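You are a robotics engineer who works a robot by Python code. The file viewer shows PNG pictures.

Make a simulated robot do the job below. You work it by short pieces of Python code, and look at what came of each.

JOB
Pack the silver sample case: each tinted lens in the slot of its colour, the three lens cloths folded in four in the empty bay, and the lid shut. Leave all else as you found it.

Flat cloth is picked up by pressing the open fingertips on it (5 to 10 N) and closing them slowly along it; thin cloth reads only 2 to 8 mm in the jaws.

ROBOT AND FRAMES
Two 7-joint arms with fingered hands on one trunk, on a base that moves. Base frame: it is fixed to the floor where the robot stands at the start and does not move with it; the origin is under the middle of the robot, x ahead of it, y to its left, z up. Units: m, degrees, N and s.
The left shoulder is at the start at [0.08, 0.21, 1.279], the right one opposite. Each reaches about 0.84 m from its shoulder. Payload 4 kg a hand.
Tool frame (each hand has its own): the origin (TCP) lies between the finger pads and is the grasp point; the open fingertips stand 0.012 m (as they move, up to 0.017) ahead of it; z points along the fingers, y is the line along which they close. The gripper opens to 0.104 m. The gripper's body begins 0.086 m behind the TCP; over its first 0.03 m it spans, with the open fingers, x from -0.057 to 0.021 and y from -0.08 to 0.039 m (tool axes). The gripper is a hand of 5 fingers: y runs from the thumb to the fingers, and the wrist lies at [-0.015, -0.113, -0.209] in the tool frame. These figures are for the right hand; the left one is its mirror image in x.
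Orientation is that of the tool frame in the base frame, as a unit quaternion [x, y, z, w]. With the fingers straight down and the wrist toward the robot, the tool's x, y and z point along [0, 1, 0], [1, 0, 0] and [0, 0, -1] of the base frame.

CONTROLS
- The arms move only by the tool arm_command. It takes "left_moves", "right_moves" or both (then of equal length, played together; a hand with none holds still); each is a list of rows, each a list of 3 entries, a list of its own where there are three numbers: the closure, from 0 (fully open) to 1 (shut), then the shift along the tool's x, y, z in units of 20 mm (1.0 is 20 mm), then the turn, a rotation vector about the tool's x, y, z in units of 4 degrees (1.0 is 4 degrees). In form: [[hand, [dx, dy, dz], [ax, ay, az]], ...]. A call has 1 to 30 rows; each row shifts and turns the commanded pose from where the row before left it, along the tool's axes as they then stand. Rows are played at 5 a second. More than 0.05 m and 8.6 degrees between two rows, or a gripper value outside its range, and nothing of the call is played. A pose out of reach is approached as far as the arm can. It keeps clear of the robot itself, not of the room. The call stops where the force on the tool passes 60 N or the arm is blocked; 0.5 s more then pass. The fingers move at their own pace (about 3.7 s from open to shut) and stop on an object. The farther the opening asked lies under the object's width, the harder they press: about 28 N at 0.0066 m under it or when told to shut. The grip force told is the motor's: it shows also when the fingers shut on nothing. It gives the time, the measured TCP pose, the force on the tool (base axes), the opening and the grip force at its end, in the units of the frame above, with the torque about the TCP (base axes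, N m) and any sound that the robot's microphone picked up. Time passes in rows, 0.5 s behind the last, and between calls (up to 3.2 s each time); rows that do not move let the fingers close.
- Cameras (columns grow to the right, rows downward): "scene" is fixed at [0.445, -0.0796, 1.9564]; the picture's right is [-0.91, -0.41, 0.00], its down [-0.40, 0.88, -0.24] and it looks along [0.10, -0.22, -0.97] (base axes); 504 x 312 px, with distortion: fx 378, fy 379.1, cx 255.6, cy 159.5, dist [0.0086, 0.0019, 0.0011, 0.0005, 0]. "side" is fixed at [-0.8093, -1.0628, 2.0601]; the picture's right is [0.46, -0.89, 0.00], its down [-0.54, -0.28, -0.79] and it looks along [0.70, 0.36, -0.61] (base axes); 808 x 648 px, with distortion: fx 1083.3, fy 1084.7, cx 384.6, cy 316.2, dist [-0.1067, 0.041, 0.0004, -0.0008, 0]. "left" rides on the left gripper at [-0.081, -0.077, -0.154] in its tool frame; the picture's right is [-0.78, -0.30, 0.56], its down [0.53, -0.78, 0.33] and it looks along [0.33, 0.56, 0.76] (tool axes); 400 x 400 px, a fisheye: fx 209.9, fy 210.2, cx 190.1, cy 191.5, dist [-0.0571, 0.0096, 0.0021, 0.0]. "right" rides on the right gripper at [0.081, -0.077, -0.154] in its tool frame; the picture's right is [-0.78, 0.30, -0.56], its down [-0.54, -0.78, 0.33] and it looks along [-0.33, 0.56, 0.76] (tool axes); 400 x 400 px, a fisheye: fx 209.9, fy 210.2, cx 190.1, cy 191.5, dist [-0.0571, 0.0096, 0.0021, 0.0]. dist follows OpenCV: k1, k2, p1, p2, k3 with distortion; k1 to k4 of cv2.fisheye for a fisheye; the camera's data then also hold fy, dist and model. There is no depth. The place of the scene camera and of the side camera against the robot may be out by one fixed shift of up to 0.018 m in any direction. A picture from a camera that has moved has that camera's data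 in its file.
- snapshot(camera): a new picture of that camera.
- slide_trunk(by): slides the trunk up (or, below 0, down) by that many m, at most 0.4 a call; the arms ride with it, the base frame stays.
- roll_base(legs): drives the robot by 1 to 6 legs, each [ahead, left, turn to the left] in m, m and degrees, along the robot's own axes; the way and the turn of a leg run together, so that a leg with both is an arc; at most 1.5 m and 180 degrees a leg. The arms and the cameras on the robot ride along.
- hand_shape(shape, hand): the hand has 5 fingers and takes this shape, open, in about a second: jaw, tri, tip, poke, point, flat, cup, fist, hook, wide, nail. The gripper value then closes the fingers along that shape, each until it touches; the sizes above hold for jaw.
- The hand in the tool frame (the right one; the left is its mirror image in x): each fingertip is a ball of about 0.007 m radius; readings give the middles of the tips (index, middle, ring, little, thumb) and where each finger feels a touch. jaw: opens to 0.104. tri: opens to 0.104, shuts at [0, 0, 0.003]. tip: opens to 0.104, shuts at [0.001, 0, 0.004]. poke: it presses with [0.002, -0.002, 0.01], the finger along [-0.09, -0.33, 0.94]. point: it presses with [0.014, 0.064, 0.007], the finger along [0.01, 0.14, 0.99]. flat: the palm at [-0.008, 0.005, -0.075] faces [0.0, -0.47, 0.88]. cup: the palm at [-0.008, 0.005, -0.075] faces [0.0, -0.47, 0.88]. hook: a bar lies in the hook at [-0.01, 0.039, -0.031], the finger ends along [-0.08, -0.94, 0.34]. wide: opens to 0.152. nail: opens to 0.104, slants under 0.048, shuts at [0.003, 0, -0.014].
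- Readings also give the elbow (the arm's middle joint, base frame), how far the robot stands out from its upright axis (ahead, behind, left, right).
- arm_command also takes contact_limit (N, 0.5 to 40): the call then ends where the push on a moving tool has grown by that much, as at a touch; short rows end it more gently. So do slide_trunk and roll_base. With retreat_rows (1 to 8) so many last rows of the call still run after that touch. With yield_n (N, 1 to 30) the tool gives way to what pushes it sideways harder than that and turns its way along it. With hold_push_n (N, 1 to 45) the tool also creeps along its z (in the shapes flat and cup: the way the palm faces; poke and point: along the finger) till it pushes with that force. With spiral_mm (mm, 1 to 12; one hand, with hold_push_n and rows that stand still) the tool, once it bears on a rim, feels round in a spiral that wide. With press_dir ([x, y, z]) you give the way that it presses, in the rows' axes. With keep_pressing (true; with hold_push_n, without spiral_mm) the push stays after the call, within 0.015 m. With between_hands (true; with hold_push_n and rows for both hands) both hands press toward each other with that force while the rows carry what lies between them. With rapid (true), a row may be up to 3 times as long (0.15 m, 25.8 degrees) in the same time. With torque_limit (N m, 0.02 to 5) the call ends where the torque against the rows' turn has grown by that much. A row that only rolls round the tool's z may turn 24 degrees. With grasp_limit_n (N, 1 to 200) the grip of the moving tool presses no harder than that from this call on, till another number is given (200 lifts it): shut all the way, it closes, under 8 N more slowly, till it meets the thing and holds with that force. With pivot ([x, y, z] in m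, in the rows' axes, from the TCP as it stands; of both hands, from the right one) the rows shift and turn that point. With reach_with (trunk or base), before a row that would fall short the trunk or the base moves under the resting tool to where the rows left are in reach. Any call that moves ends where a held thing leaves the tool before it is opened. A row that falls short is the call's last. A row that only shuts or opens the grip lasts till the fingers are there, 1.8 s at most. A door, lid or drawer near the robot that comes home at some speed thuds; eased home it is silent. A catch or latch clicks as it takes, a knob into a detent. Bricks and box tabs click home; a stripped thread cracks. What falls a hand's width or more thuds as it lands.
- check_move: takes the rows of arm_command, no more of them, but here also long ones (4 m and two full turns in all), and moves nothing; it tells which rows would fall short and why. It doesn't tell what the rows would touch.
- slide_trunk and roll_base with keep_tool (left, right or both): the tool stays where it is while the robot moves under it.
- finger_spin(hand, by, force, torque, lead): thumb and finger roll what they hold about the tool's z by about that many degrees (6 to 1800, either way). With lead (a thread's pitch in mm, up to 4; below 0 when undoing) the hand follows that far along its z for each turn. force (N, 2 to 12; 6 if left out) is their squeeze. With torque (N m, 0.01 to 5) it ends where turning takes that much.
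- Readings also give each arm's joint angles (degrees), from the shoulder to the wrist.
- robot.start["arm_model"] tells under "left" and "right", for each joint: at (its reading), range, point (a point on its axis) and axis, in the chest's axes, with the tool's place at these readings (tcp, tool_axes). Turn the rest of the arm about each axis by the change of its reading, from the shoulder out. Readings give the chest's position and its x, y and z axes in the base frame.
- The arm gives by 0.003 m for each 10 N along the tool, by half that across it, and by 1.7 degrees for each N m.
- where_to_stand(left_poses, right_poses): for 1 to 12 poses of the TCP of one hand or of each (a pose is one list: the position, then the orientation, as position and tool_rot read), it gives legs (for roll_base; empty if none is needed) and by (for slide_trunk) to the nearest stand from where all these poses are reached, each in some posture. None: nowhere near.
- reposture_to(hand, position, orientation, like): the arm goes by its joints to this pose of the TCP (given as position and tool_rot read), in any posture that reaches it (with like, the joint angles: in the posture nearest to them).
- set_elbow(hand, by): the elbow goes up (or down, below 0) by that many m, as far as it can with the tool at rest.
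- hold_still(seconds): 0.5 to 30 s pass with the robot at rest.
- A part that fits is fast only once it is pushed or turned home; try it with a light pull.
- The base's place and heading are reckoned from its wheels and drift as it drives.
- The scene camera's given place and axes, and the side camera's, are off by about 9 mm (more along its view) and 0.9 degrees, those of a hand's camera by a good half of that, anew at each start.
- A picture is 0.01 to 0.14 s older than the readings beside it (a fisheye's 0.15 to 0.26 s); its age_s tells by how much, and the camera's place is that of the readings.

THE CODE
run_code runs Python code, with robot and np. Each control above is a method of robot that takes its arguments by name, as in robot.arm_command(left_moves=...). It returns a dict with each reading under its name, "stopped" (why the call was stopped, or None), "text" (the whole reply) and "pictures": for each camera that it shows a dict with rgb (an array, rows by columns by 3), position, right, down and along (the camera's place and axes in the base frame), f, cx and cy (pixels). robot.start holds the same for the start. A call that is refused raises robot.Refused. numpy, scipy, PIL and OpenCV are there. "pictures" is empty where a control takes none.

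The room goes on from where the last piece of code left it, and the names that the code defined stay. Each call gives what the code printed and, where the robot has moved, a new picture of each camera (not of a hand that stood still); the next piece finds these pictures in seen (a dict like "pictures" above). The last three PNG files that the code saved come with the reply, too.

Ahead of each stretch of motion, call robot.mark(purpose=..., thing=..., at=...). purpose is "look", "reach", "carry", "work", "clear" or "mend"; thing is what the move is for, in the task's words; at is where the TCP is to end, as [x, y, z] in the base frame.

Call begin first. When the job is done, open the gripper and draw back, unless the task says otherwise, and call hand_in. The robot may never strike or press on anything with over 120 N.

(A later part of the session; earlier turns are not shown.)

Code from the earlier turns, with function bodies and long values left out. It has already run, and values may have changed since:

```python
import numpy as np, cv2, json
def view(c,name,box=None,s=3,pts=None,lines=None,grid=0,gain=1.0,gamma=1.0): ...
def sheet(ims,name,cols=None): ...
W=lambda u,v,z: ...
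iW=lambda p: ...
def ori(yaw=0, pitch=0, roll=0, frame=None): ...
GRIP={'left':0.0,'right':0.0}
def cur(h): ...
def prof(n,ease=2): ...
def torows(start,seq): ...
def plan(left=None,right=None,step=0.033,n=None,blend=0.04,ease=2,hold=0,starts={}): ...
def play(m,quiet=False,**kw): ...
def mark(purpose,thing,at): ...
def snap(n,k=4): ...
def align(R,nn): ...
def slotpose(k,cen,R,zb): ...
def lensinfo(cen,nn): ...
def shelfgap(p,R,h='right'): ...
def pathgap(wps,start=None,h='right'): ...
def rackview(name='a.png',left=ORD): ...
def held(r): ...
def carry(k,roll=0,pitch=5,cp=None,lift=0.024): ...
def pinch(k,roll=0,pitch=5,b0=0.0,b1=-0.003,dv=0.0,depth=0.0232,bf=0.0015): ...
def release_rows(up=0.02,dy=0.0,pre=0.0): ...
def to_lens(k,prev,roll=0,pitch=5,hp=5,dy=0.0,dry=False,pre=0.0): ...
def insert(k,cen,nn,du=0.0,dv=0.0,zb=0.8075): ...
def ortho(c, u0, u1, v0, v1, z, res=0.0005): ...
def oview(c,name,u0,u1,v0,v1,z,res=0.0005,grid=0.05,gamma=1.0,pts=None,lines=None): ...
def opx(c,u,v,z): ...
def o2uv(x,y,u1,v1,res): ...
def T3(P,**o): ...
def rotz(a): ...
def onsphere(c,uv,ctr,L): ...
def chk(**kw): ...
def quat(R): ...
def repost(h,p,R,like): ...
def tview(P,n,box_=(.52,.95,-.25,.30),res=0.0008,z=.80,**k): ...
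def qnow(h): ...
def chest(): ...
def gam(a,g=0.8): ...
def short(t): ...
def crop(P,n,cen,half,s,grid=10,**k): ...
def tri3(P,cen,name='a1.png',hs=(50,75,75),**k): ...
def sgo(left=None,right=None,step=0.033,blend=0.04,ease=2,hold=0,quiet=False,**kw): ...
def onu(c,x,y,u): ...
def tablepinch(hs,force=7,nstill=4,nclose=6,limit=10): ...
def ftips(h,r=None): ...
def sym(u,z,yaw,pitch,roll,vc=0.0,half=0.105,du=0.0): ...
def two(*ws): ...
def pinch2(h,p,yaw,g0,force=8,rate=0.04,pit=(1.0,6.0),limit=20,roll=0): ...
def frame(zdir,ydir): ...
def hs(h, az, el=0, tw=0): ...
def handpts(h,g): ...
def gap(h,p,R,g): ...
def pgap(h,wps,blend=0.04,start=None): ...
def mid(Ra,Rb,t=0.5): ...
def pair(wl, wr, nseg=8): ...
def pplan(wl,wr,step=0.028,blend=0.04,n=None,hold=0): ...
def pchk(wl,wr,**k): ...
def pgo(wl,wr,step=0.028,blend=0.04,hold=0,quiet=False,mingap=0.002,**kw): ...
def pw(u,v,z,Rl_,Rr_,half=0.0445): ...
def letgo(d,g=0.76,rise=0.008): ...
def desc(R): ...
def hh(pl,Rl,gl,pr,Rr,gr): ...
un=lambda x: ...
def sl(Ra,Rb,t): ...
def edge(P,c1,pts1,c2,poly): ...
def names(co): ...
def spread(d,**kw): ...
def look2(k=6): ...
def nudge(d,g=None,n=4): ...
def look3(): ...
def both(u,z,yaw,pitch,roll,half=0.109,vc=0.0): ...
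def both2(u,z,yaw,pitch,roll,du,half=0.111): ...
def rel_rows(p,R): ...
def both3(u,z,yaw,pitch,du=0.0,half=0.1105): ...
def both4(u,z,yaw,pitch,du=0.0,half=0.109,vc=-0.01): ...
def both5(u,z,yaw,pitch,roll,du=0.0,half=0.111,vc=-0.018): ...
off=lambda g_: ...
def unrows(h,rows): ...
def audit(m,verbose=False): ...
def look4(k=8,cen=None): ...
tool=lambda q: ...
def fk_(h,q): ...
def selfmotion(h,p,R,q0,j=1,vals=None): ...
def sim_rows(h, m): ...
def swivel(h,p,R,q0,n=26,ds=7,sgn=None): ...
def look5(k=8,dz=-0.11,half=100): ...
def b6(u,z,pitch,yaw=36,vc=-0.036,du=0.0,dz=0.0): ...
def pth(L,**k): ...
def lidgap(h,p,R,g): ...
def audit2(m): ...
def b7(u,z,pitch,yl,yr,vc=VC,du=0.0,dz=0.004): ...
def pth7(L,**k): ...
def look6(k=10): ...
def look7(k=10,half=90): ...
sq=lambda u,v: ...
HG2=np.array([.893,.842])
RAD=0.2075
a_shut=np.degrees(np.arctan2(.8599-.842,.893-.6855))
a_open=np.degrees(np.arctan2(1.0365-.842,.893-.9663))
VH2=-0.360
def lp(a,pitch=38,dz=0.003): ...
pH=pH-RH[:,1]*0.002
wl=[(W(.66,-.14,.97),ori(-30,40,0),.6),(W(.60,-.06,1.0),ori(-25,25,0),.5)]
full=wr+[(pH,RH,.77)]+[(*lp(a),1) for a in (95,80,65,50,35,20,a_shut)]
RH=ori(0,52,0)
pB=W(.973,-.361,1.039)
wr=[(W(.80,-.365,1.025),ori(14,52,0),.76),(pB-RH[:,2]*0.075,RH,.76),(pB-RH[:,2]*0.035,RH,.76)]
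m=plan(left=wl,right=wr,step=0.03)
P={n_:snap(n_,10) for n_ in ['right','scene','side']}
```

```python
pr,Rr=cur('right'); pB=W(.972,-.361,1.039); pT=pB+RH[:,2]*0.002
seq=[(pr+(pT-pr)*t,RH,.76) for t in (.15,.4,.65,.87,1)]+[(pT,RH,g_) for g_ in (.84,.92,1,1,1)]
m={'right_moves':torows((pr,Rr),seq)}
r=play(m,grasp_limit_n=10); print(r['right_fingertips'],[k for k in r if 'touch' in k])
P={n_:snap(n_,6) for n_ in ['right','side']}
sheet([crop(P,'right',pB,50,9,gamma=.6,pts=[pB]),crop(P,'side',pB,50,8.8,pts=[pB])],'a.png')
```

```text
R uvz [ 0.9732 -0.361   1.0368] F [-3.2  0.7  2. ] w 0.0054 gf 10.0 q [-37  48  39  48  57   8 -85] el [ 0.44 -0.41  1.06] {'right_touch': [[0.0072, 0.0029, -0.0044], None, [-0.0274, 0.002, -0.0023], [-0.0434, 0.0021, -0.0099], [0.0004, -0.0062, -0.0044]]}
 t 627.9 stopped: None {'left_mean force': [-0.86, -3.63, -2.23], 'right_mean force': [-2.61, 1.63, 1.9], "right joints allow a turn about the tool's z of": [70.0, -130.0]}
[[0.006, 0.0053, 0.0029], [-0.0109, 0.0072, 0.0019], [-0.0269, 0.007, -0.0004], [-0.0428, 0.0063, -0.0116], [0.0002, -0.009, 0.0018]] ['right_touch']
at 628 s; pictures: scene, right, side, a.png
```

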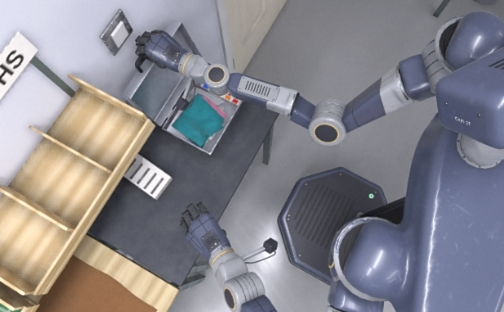

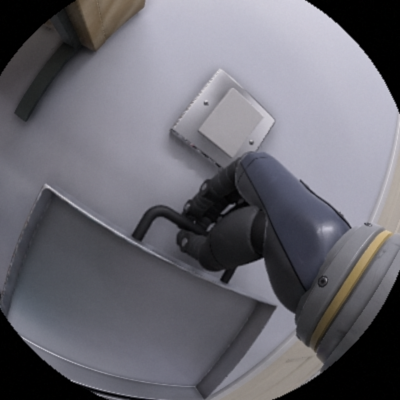

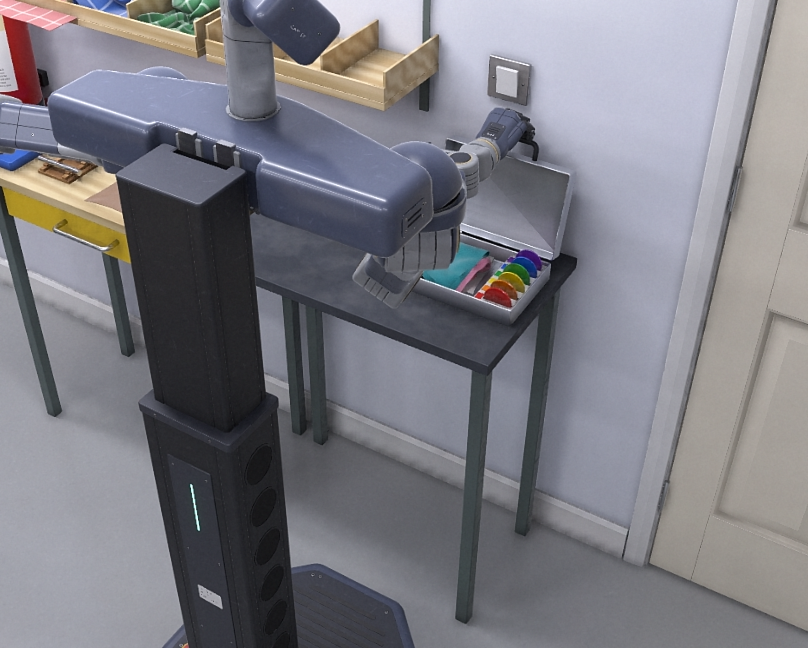

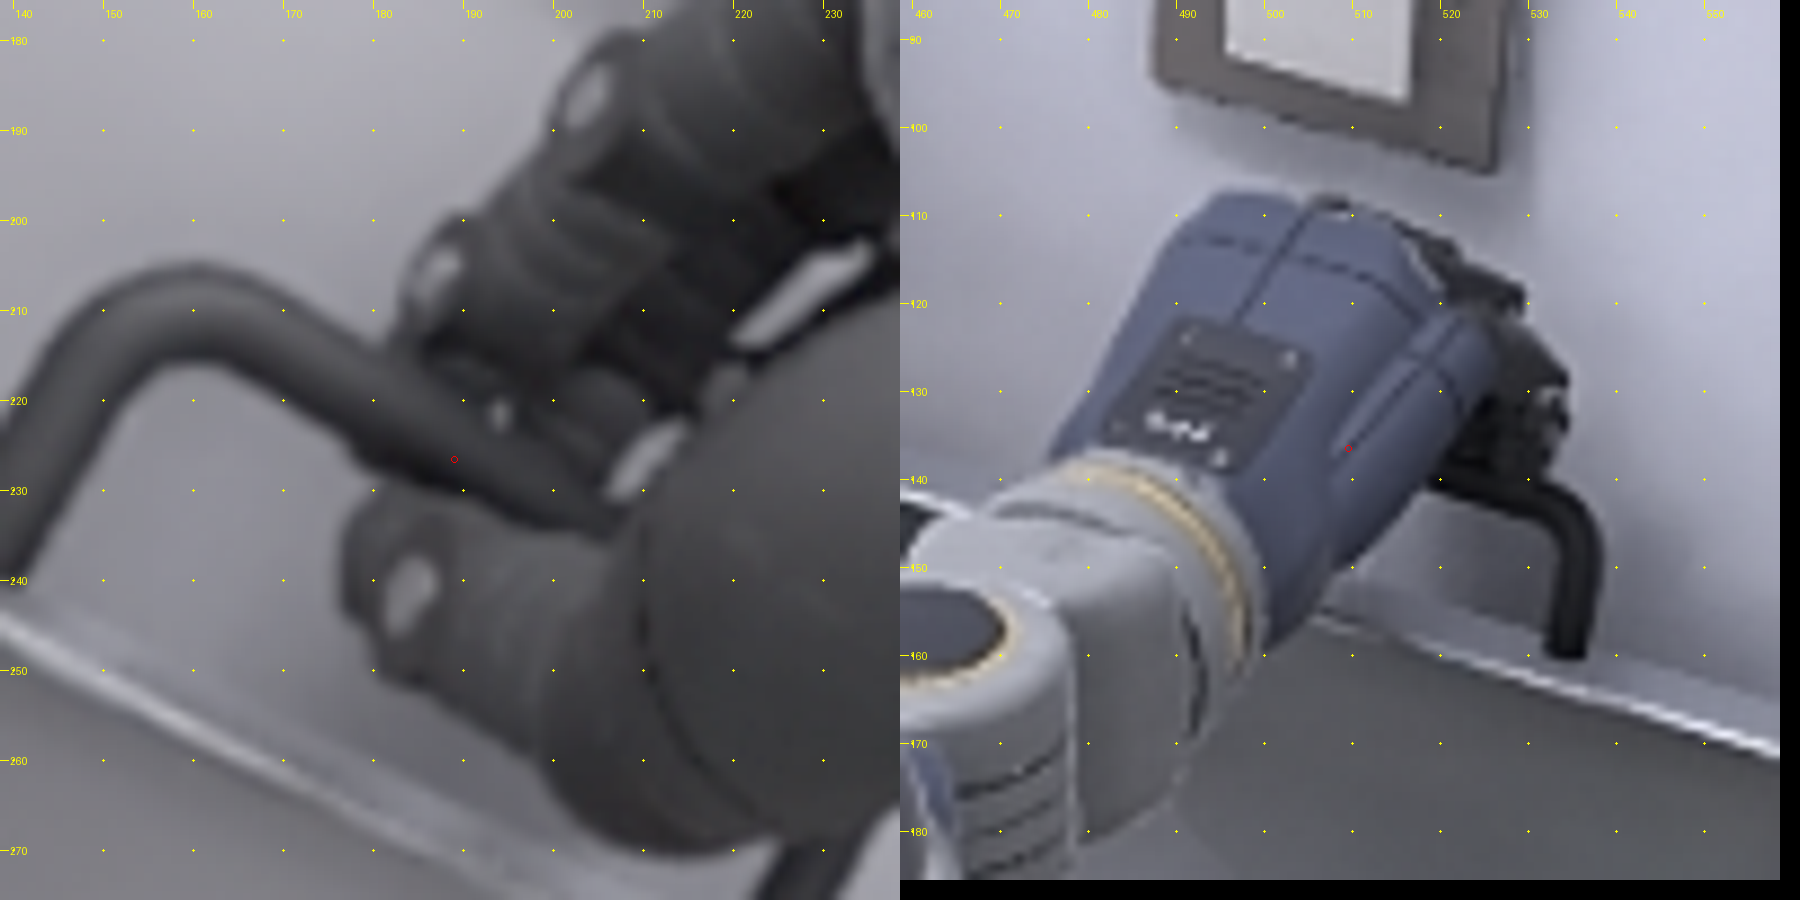

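```python
pr,Rr=cur('right'); OFFB=np.array([0,-.0015,-.006]); b0=iW(pr+Rr@OFFB); HG2=np.array([.894,.841])
a0=np.degrees(np.arctan2(b0[2]-HG2[1],HG2[0]-b0[0])); r0=np.hypot(b0[2]-HG2[1],HG2[0]-b0[0]); a_shut=np.degrees(np.arctan2(.8605-.841,.894-.685)); print(a0,r0,a_shut)
def lp2(a):
    t=np.radians(a); rr=np.interp(a,[a_shut,45,90,a0],[.2098,.2088,.2098,r0]); R=ori(0,np.interp(a,[a_shut,a0],[40,52]),0)
    return W(HG2[0]-rr*np.cos(t),b0[1],HG2[1]+rr*np.sin(t))-R@OFFB,R
a1=a_shut+7
seq=[(*lp2(a),1.0) for a in a0+(a1-a0)*prof(20,2)]
m={'right_moves':torows((pr,Rr),seq)}
print(short(robot.check_move(**m)['text']),audit(m)[:2])
mark('work','lid of the sample case',lp2(a_shut)[0])
r=play(m); print(r['right_fingertips'],r.get('right_touch'),r.get('sound'))
P={n_:snap(n_,6) for n_ in ['right','side','left']}
sheet([crop(P,'right',W(.73,-.33,.85),100,4.5,gamma=.6,grid=20),crop(P,'left',W(.78,-.33,.85),60,7.5,gamma=.7)],'a.png')
```

```text
110.36028864069213 0.21148773636955684 5.33034704282411
OK (20, (0.1695, 1, 23))
R uvz [ 0.6933 -0.3607  0.884 ] F [-0.2 -0.8 -1.9] w 0.0041 gf 10.3 q [ -98   57  129   88   94  -25 -151] el [ 0.22 -0.3   1.12] {'right_touch': [None, None, None, [-0.0429, 0.0046, -0.0112], [0.0, -0.0068, -0.0073]]}
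 t 632.6 stopped: None {"right joints allow a turn about the tool's z of": [80.0, -310.0]}
[[0.0063, 0.0026, 0.002], [-0.0108, 0.0048, 0.0017], [-0.0276, 0.0041, -0.0015], [-0.0433, 0.0077, -0.0109], [-0.0008, -0.0079, 0.0014]] [None, None, None, [-0.0429, 0.0046, -0.0112], [0.0, -0.0068, -0.0073]] None
at 633 s; pictures: scene, right, side, a.png
```

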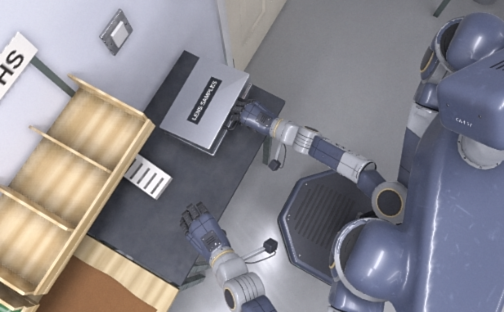

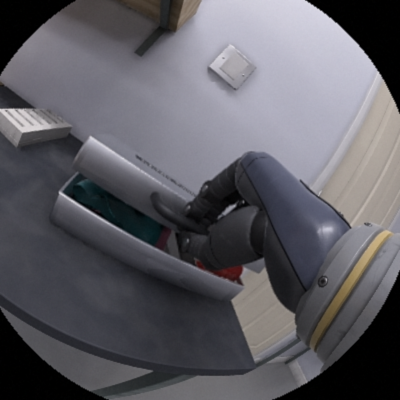

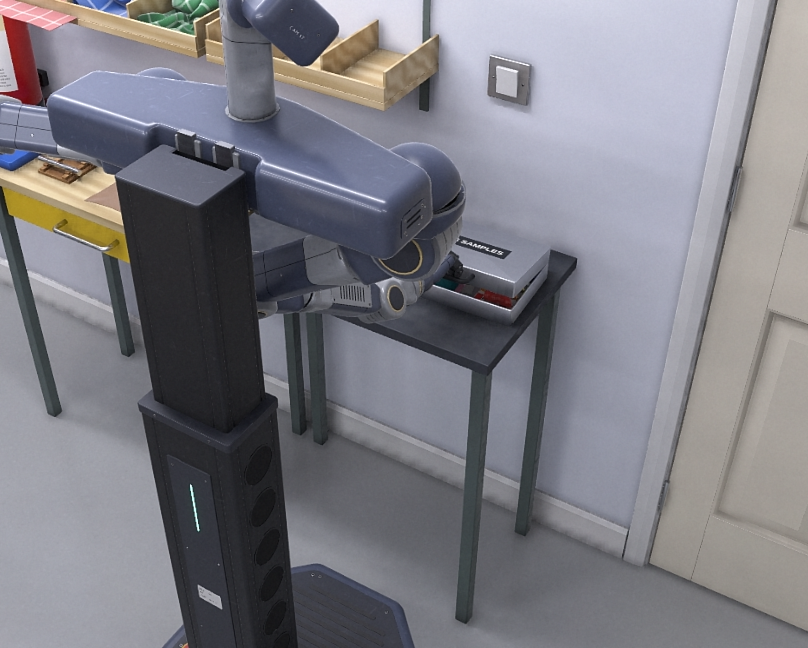

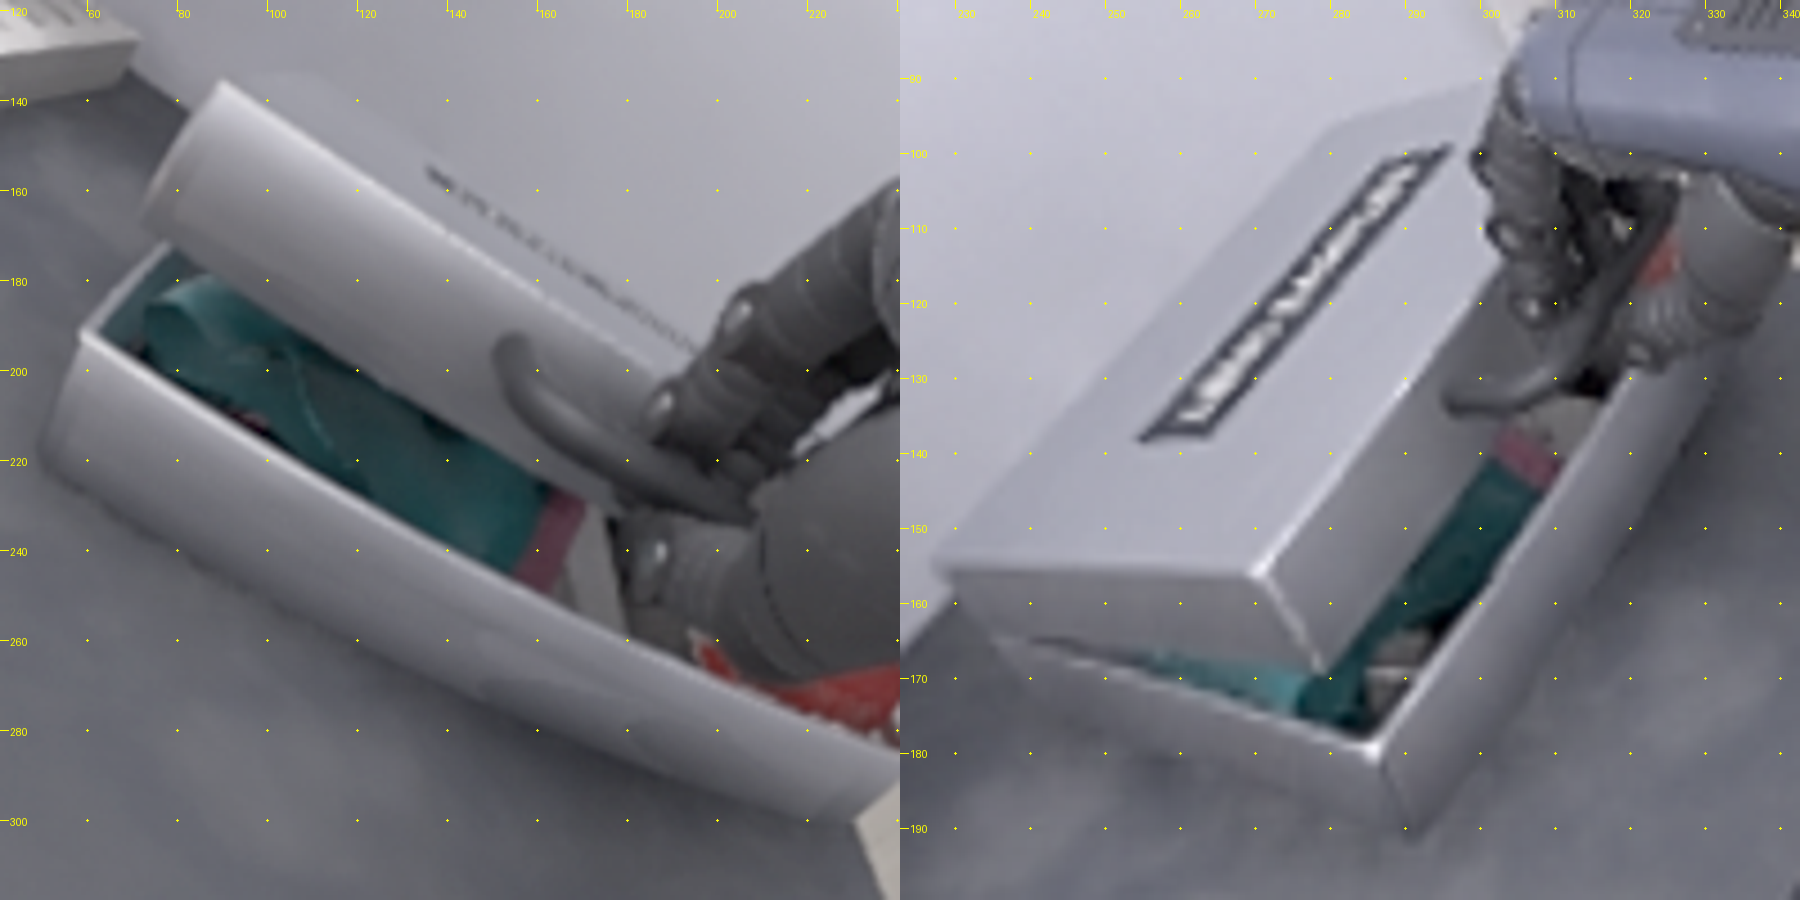

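```python
pr,Rr=cur('right')
seq=[(*lp2(a),1.0) for a in np.linspace(a1,a_shut-1.8,9)[1:]]
m={'right_moves':torows((pr,Rr),seq)}
print(short(robot.check_move(**m)['text']))
r=play(m,contact_limit=8); print(r['right_fingertips'],r.get('right_touch'),[ (k,v) for k,v in r.items() if 'sound' in k or 'heard' in k])
P={n_:snap(n_,6) for n_ in ['right','side','left']}
sheet([crop(P,'right',W(.73,-.33,.85),100,4.5,gamma=.6,grid=20),crop(P,'left',W(.78,-.33,.85),60,7.5,gamma=.7)],'a.png')
```

```text
OK
R uvz [ 0.6898 -0.3598  0.8513] F [-0.5  1.2  1.7] w 0.0044 gf 10.0 q [ -96   54  132   82   98  -29 -155] el [ 0.24 -0.3   1.11] {'right_touch': [None, None, None, [-0.043, 0.0043, -0.0119], [0.0013, -0.0054, -0.0065]]}
 t 634.8 stopped: None {"right joints allow a turn about the tool's z of": [90.0, -310.0]}
[[0.0066, 0.0029, 0.0018], [-0.0108, 0.0048, 0.0017], [-0.0276, 0.0041, -0.0015], [-0.0433, 0.0077, -0.0109], [-0.001, -0.0067, 0.0002]] [None, None, None, [-0.043, 0.0043, -0.0119], [0.0013, -0.0054, -0.0065]] []
at 635 s; pictures: scene, right, side, a.png
```

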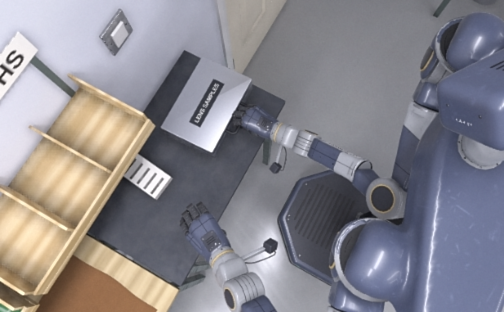

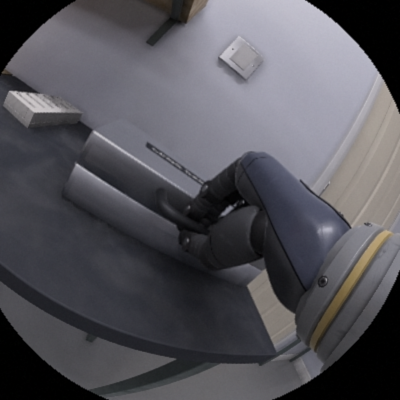

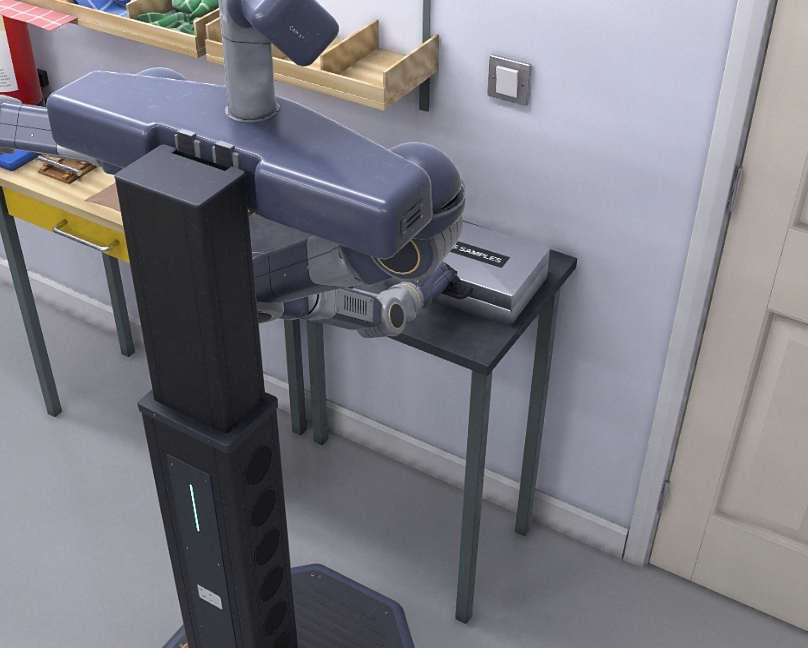

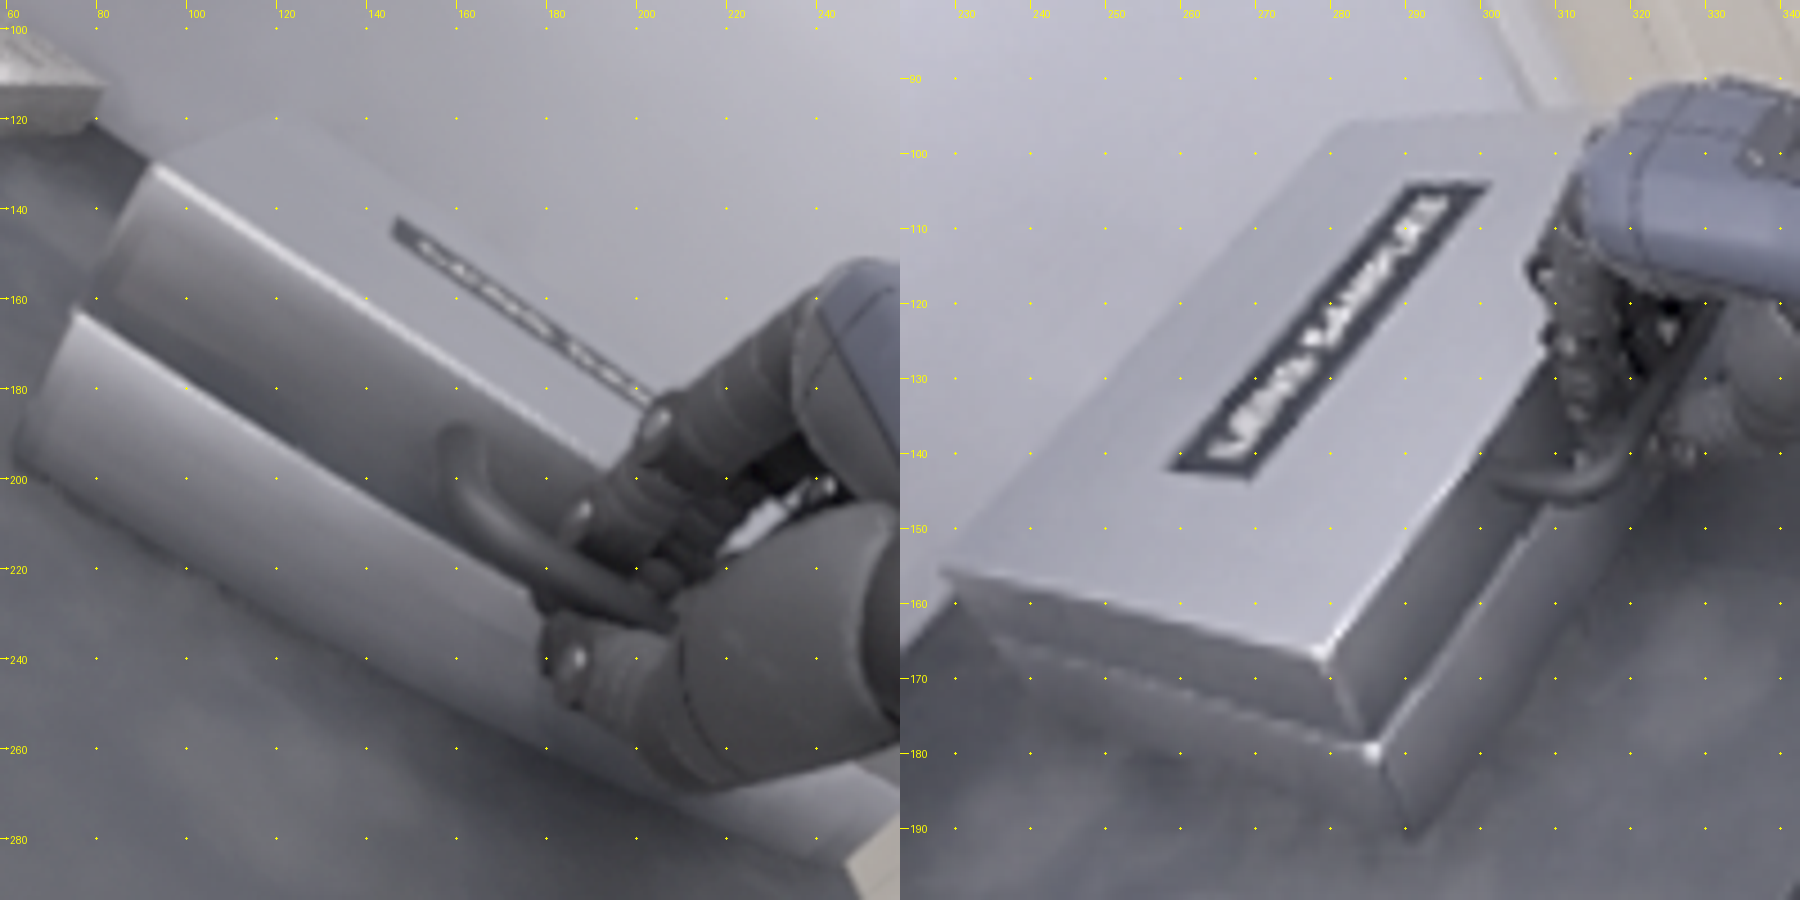

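```python
pr,Rr=cur('right')
seq=[(pr+np.array([0,0,z_]),Rr,g_) for z_,g_ in ((0.001,.9),(.002,.8),(.003,.72),(.003,.7))]
p1=seq[-1][0]
wr=[(p1-Rr[:,2]*0.04,Rr,.68),(W(.63,-.42,.95),ori(12,32,0),.3),(W(.61,-.50,1.01),ori(22,25,0),0.0)]
g_keep=GRIP['right']; GRIP['right']=.7
m=plan(right=wr,starts={'right':(p1,Rr)},step=0.025); GRIP['right']=g_keep
m={'right_moves':torows((pr,Rr),seq)+m['right_moves']}
print(short(robot.check_move(**m)['text']),audit(m))
```

```text
OK (16, (0.2067, 0, 23), (0.161, 'lip', 13), (0.0181, 'case_f', 4))
at 635 s; pictures: scene, side
```

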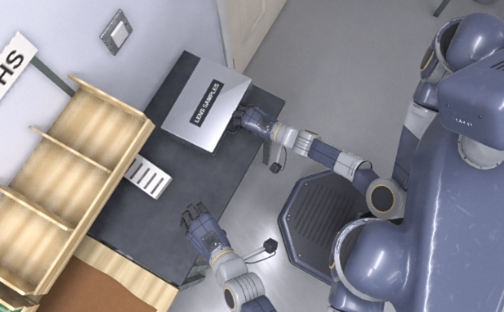

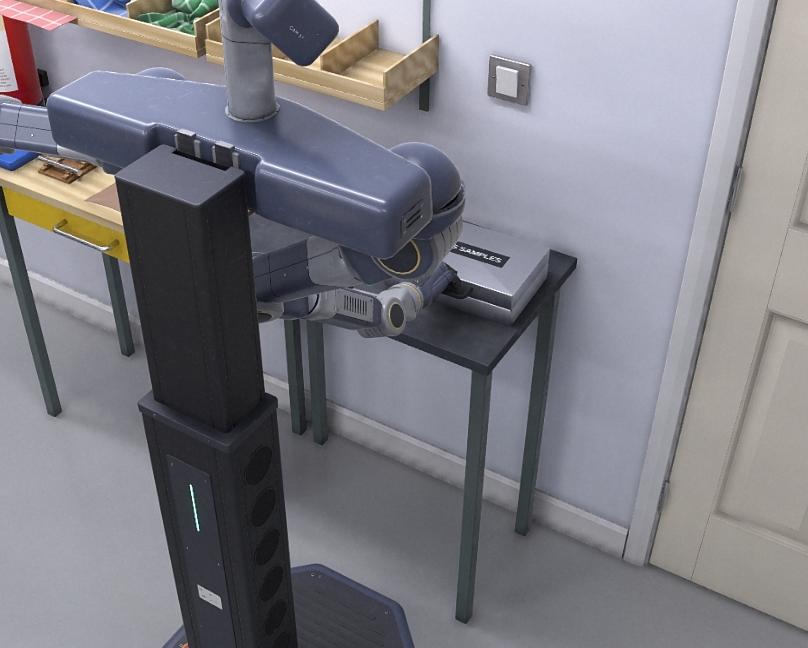

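```python
seq=[(pr+np.array([0,0,z_]),Rr,g_) for z_,g_ in ((0.0,.9),(.0005,.8),(.001,.72),(.002,.7),(.003,.7))]
GRIP['right']=.7; m=plan(right=wr,starts={'right':(seq[-1][0],Rr)},step=0.024); GRIP['right']=g_keep
rows=torows((pr,Rr),seq)+m['right_moves']+[[0.0,[0,0,0],[0,0,0]]]
n=len(rows); m={'right_moves':rows,'left_moves':[[float(max(0,.5-.05*(i+1))),[0,0,0],[0,0,0]] for i in range(n)]}
print(short(robot.check_move(**m)['text']),audit(m))
mark('clear','lid of the sample case',wr[-1][0])
r=play(m)
P={n_:snap(n_,8) for n_ in ['right','side','left','scene']}
P0=robot.start['pictures']
sheet([view(P0['side'],None,box=(370,190,590,345),s=4.3,grid=20),view(P['side'],None,box=(370,190,590,345),s=4.3,grid=20)],'a.png')
sheet([view(P0['scene'],None,box=(0,0,300,312),s=3.1,grid=20),view(P['scene'],None,box=(0,0,300,312),s=3.1,grid=20)],'b.png')
sheet([crop(P,'right',W(.76,-.37,.85),90,5,gamma=.7,grid=20),crop(P,'left',W(.78,-.36,.85),60,7.5,gamma=.7)],'c.png')
```

```text
OK (18, (0.2083, 0, 23), (0.1417, 'shelf', 13), (0.0173, 'case_f', 4))
R uvz [ 0.6101 -0.499   1.0082] F [-0.9  2.4  0.5] w 0.103 gf 0.1 q [-74  53 120 132  18 -90 -83] el [ 0.33 -0.31  1.1 ] 
L uvz [ 0.6009 -0.0611  1.0006] F [-0.  -2.1 -2.4] w 0.0979 gf 0.0 q [ 102   88 -125  121   36    0   32] el [0.2  0.16 1.28] 
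 t 640.8 stopped: None {"left joints allow a turn about the tool's z of": [20.0, -10.0], "right joints allow a turn about the tool's z of": [40.0, -50.0], 'heard': 'thud'}
at 646 s; pictures: scene, right, left, side, a.png, b.png, c.png
```

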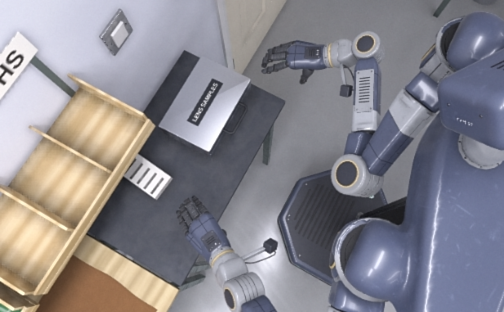

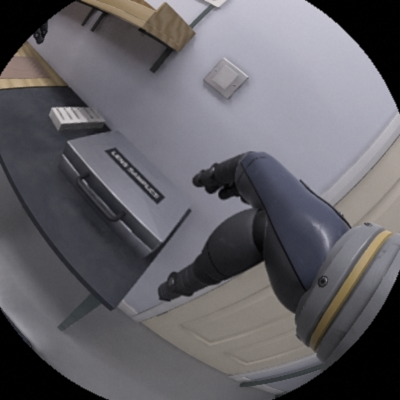

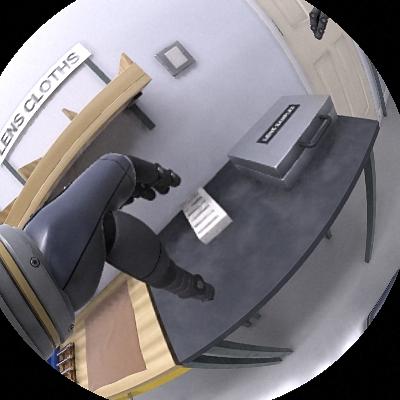

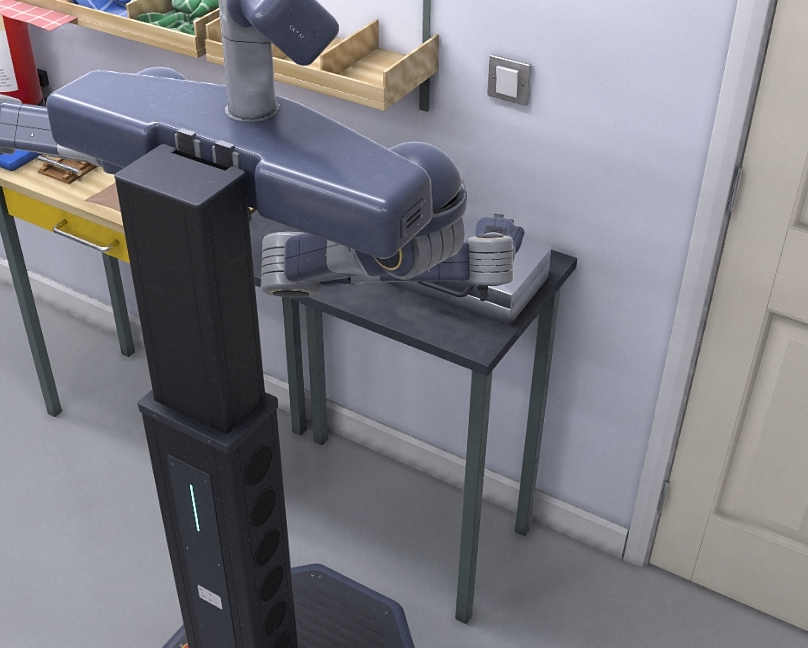

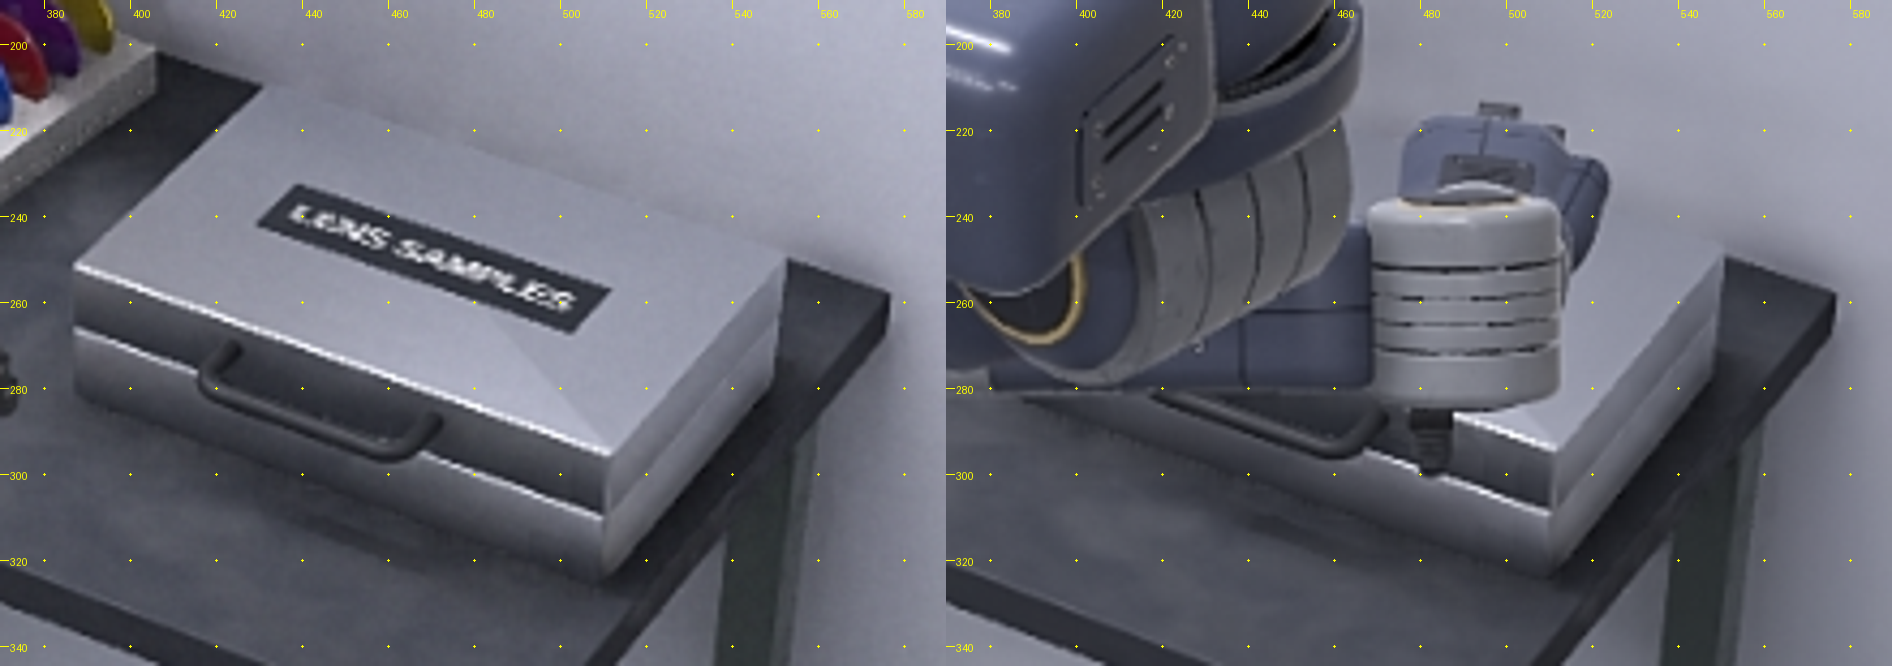

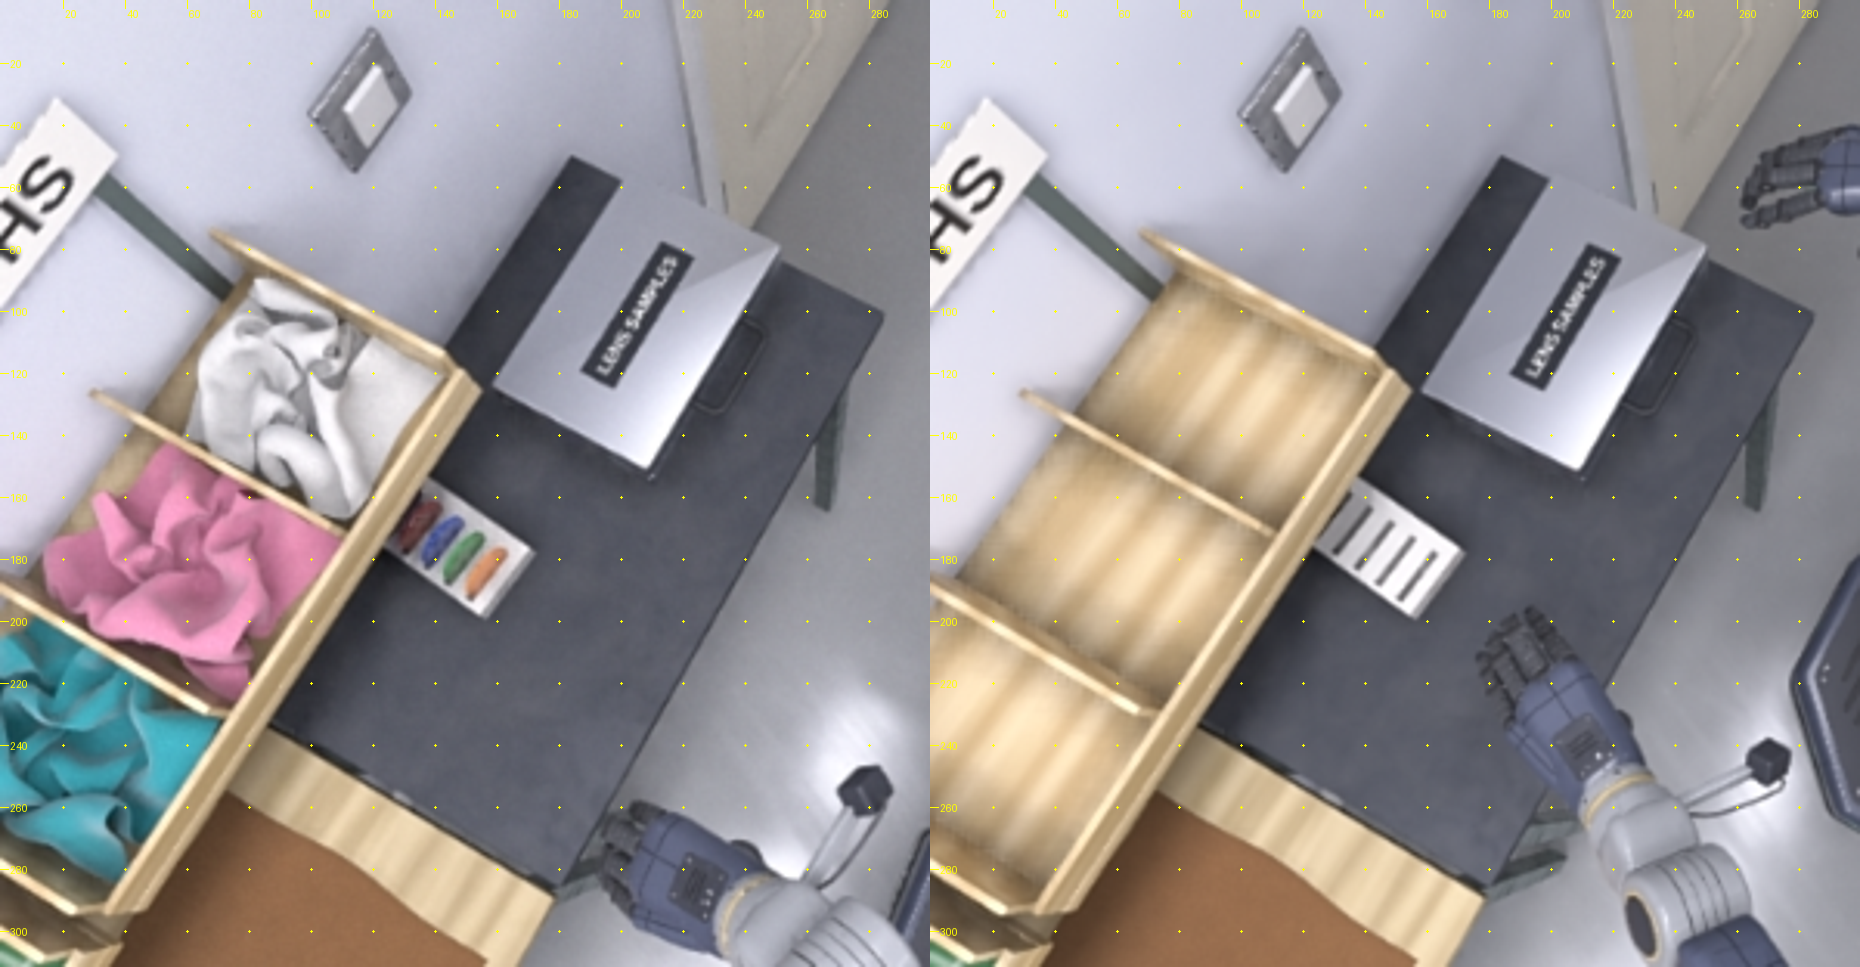

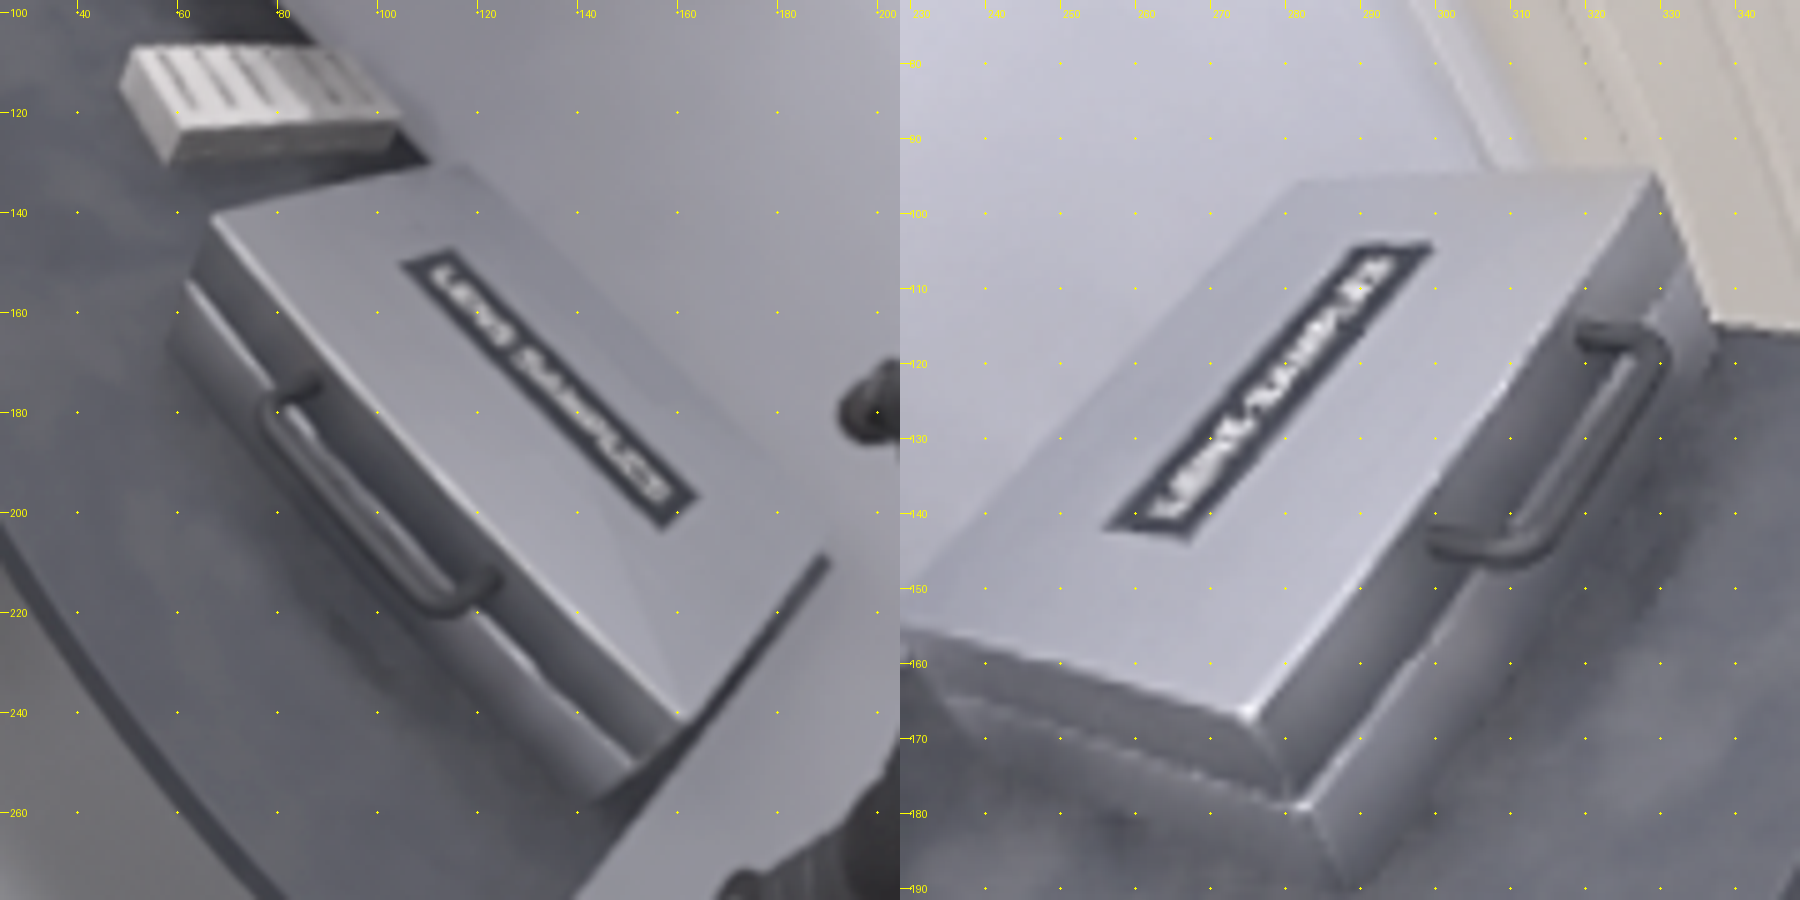

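```python
print([l for l in r['text'].split('\n') if 'heard' in l or 'thud' in l])
P={n_:snap(n_,10) for n_ in ['right','side','left','scene']}
sheet([view(P0['side'],None,s=1.2),view(P['side'],None,s=1.2)],'a.png')
sheet([view(P0['side'],None,box=(480,235,570,330),s=9,grid=10),view(P['side'],None,box=(480,235,570,330),s=9,grid=10)],'b.png')
sheet([view(P0['scene'],None,box=(150,50,260,165),s=8,grid=10),view(P['scene'],None,box=(150,50,260,165),s=8,grid=10)],'c.png')
```

```text
['heard: thud']
at 654 s; pictures: a.png, b.png, c.png
```

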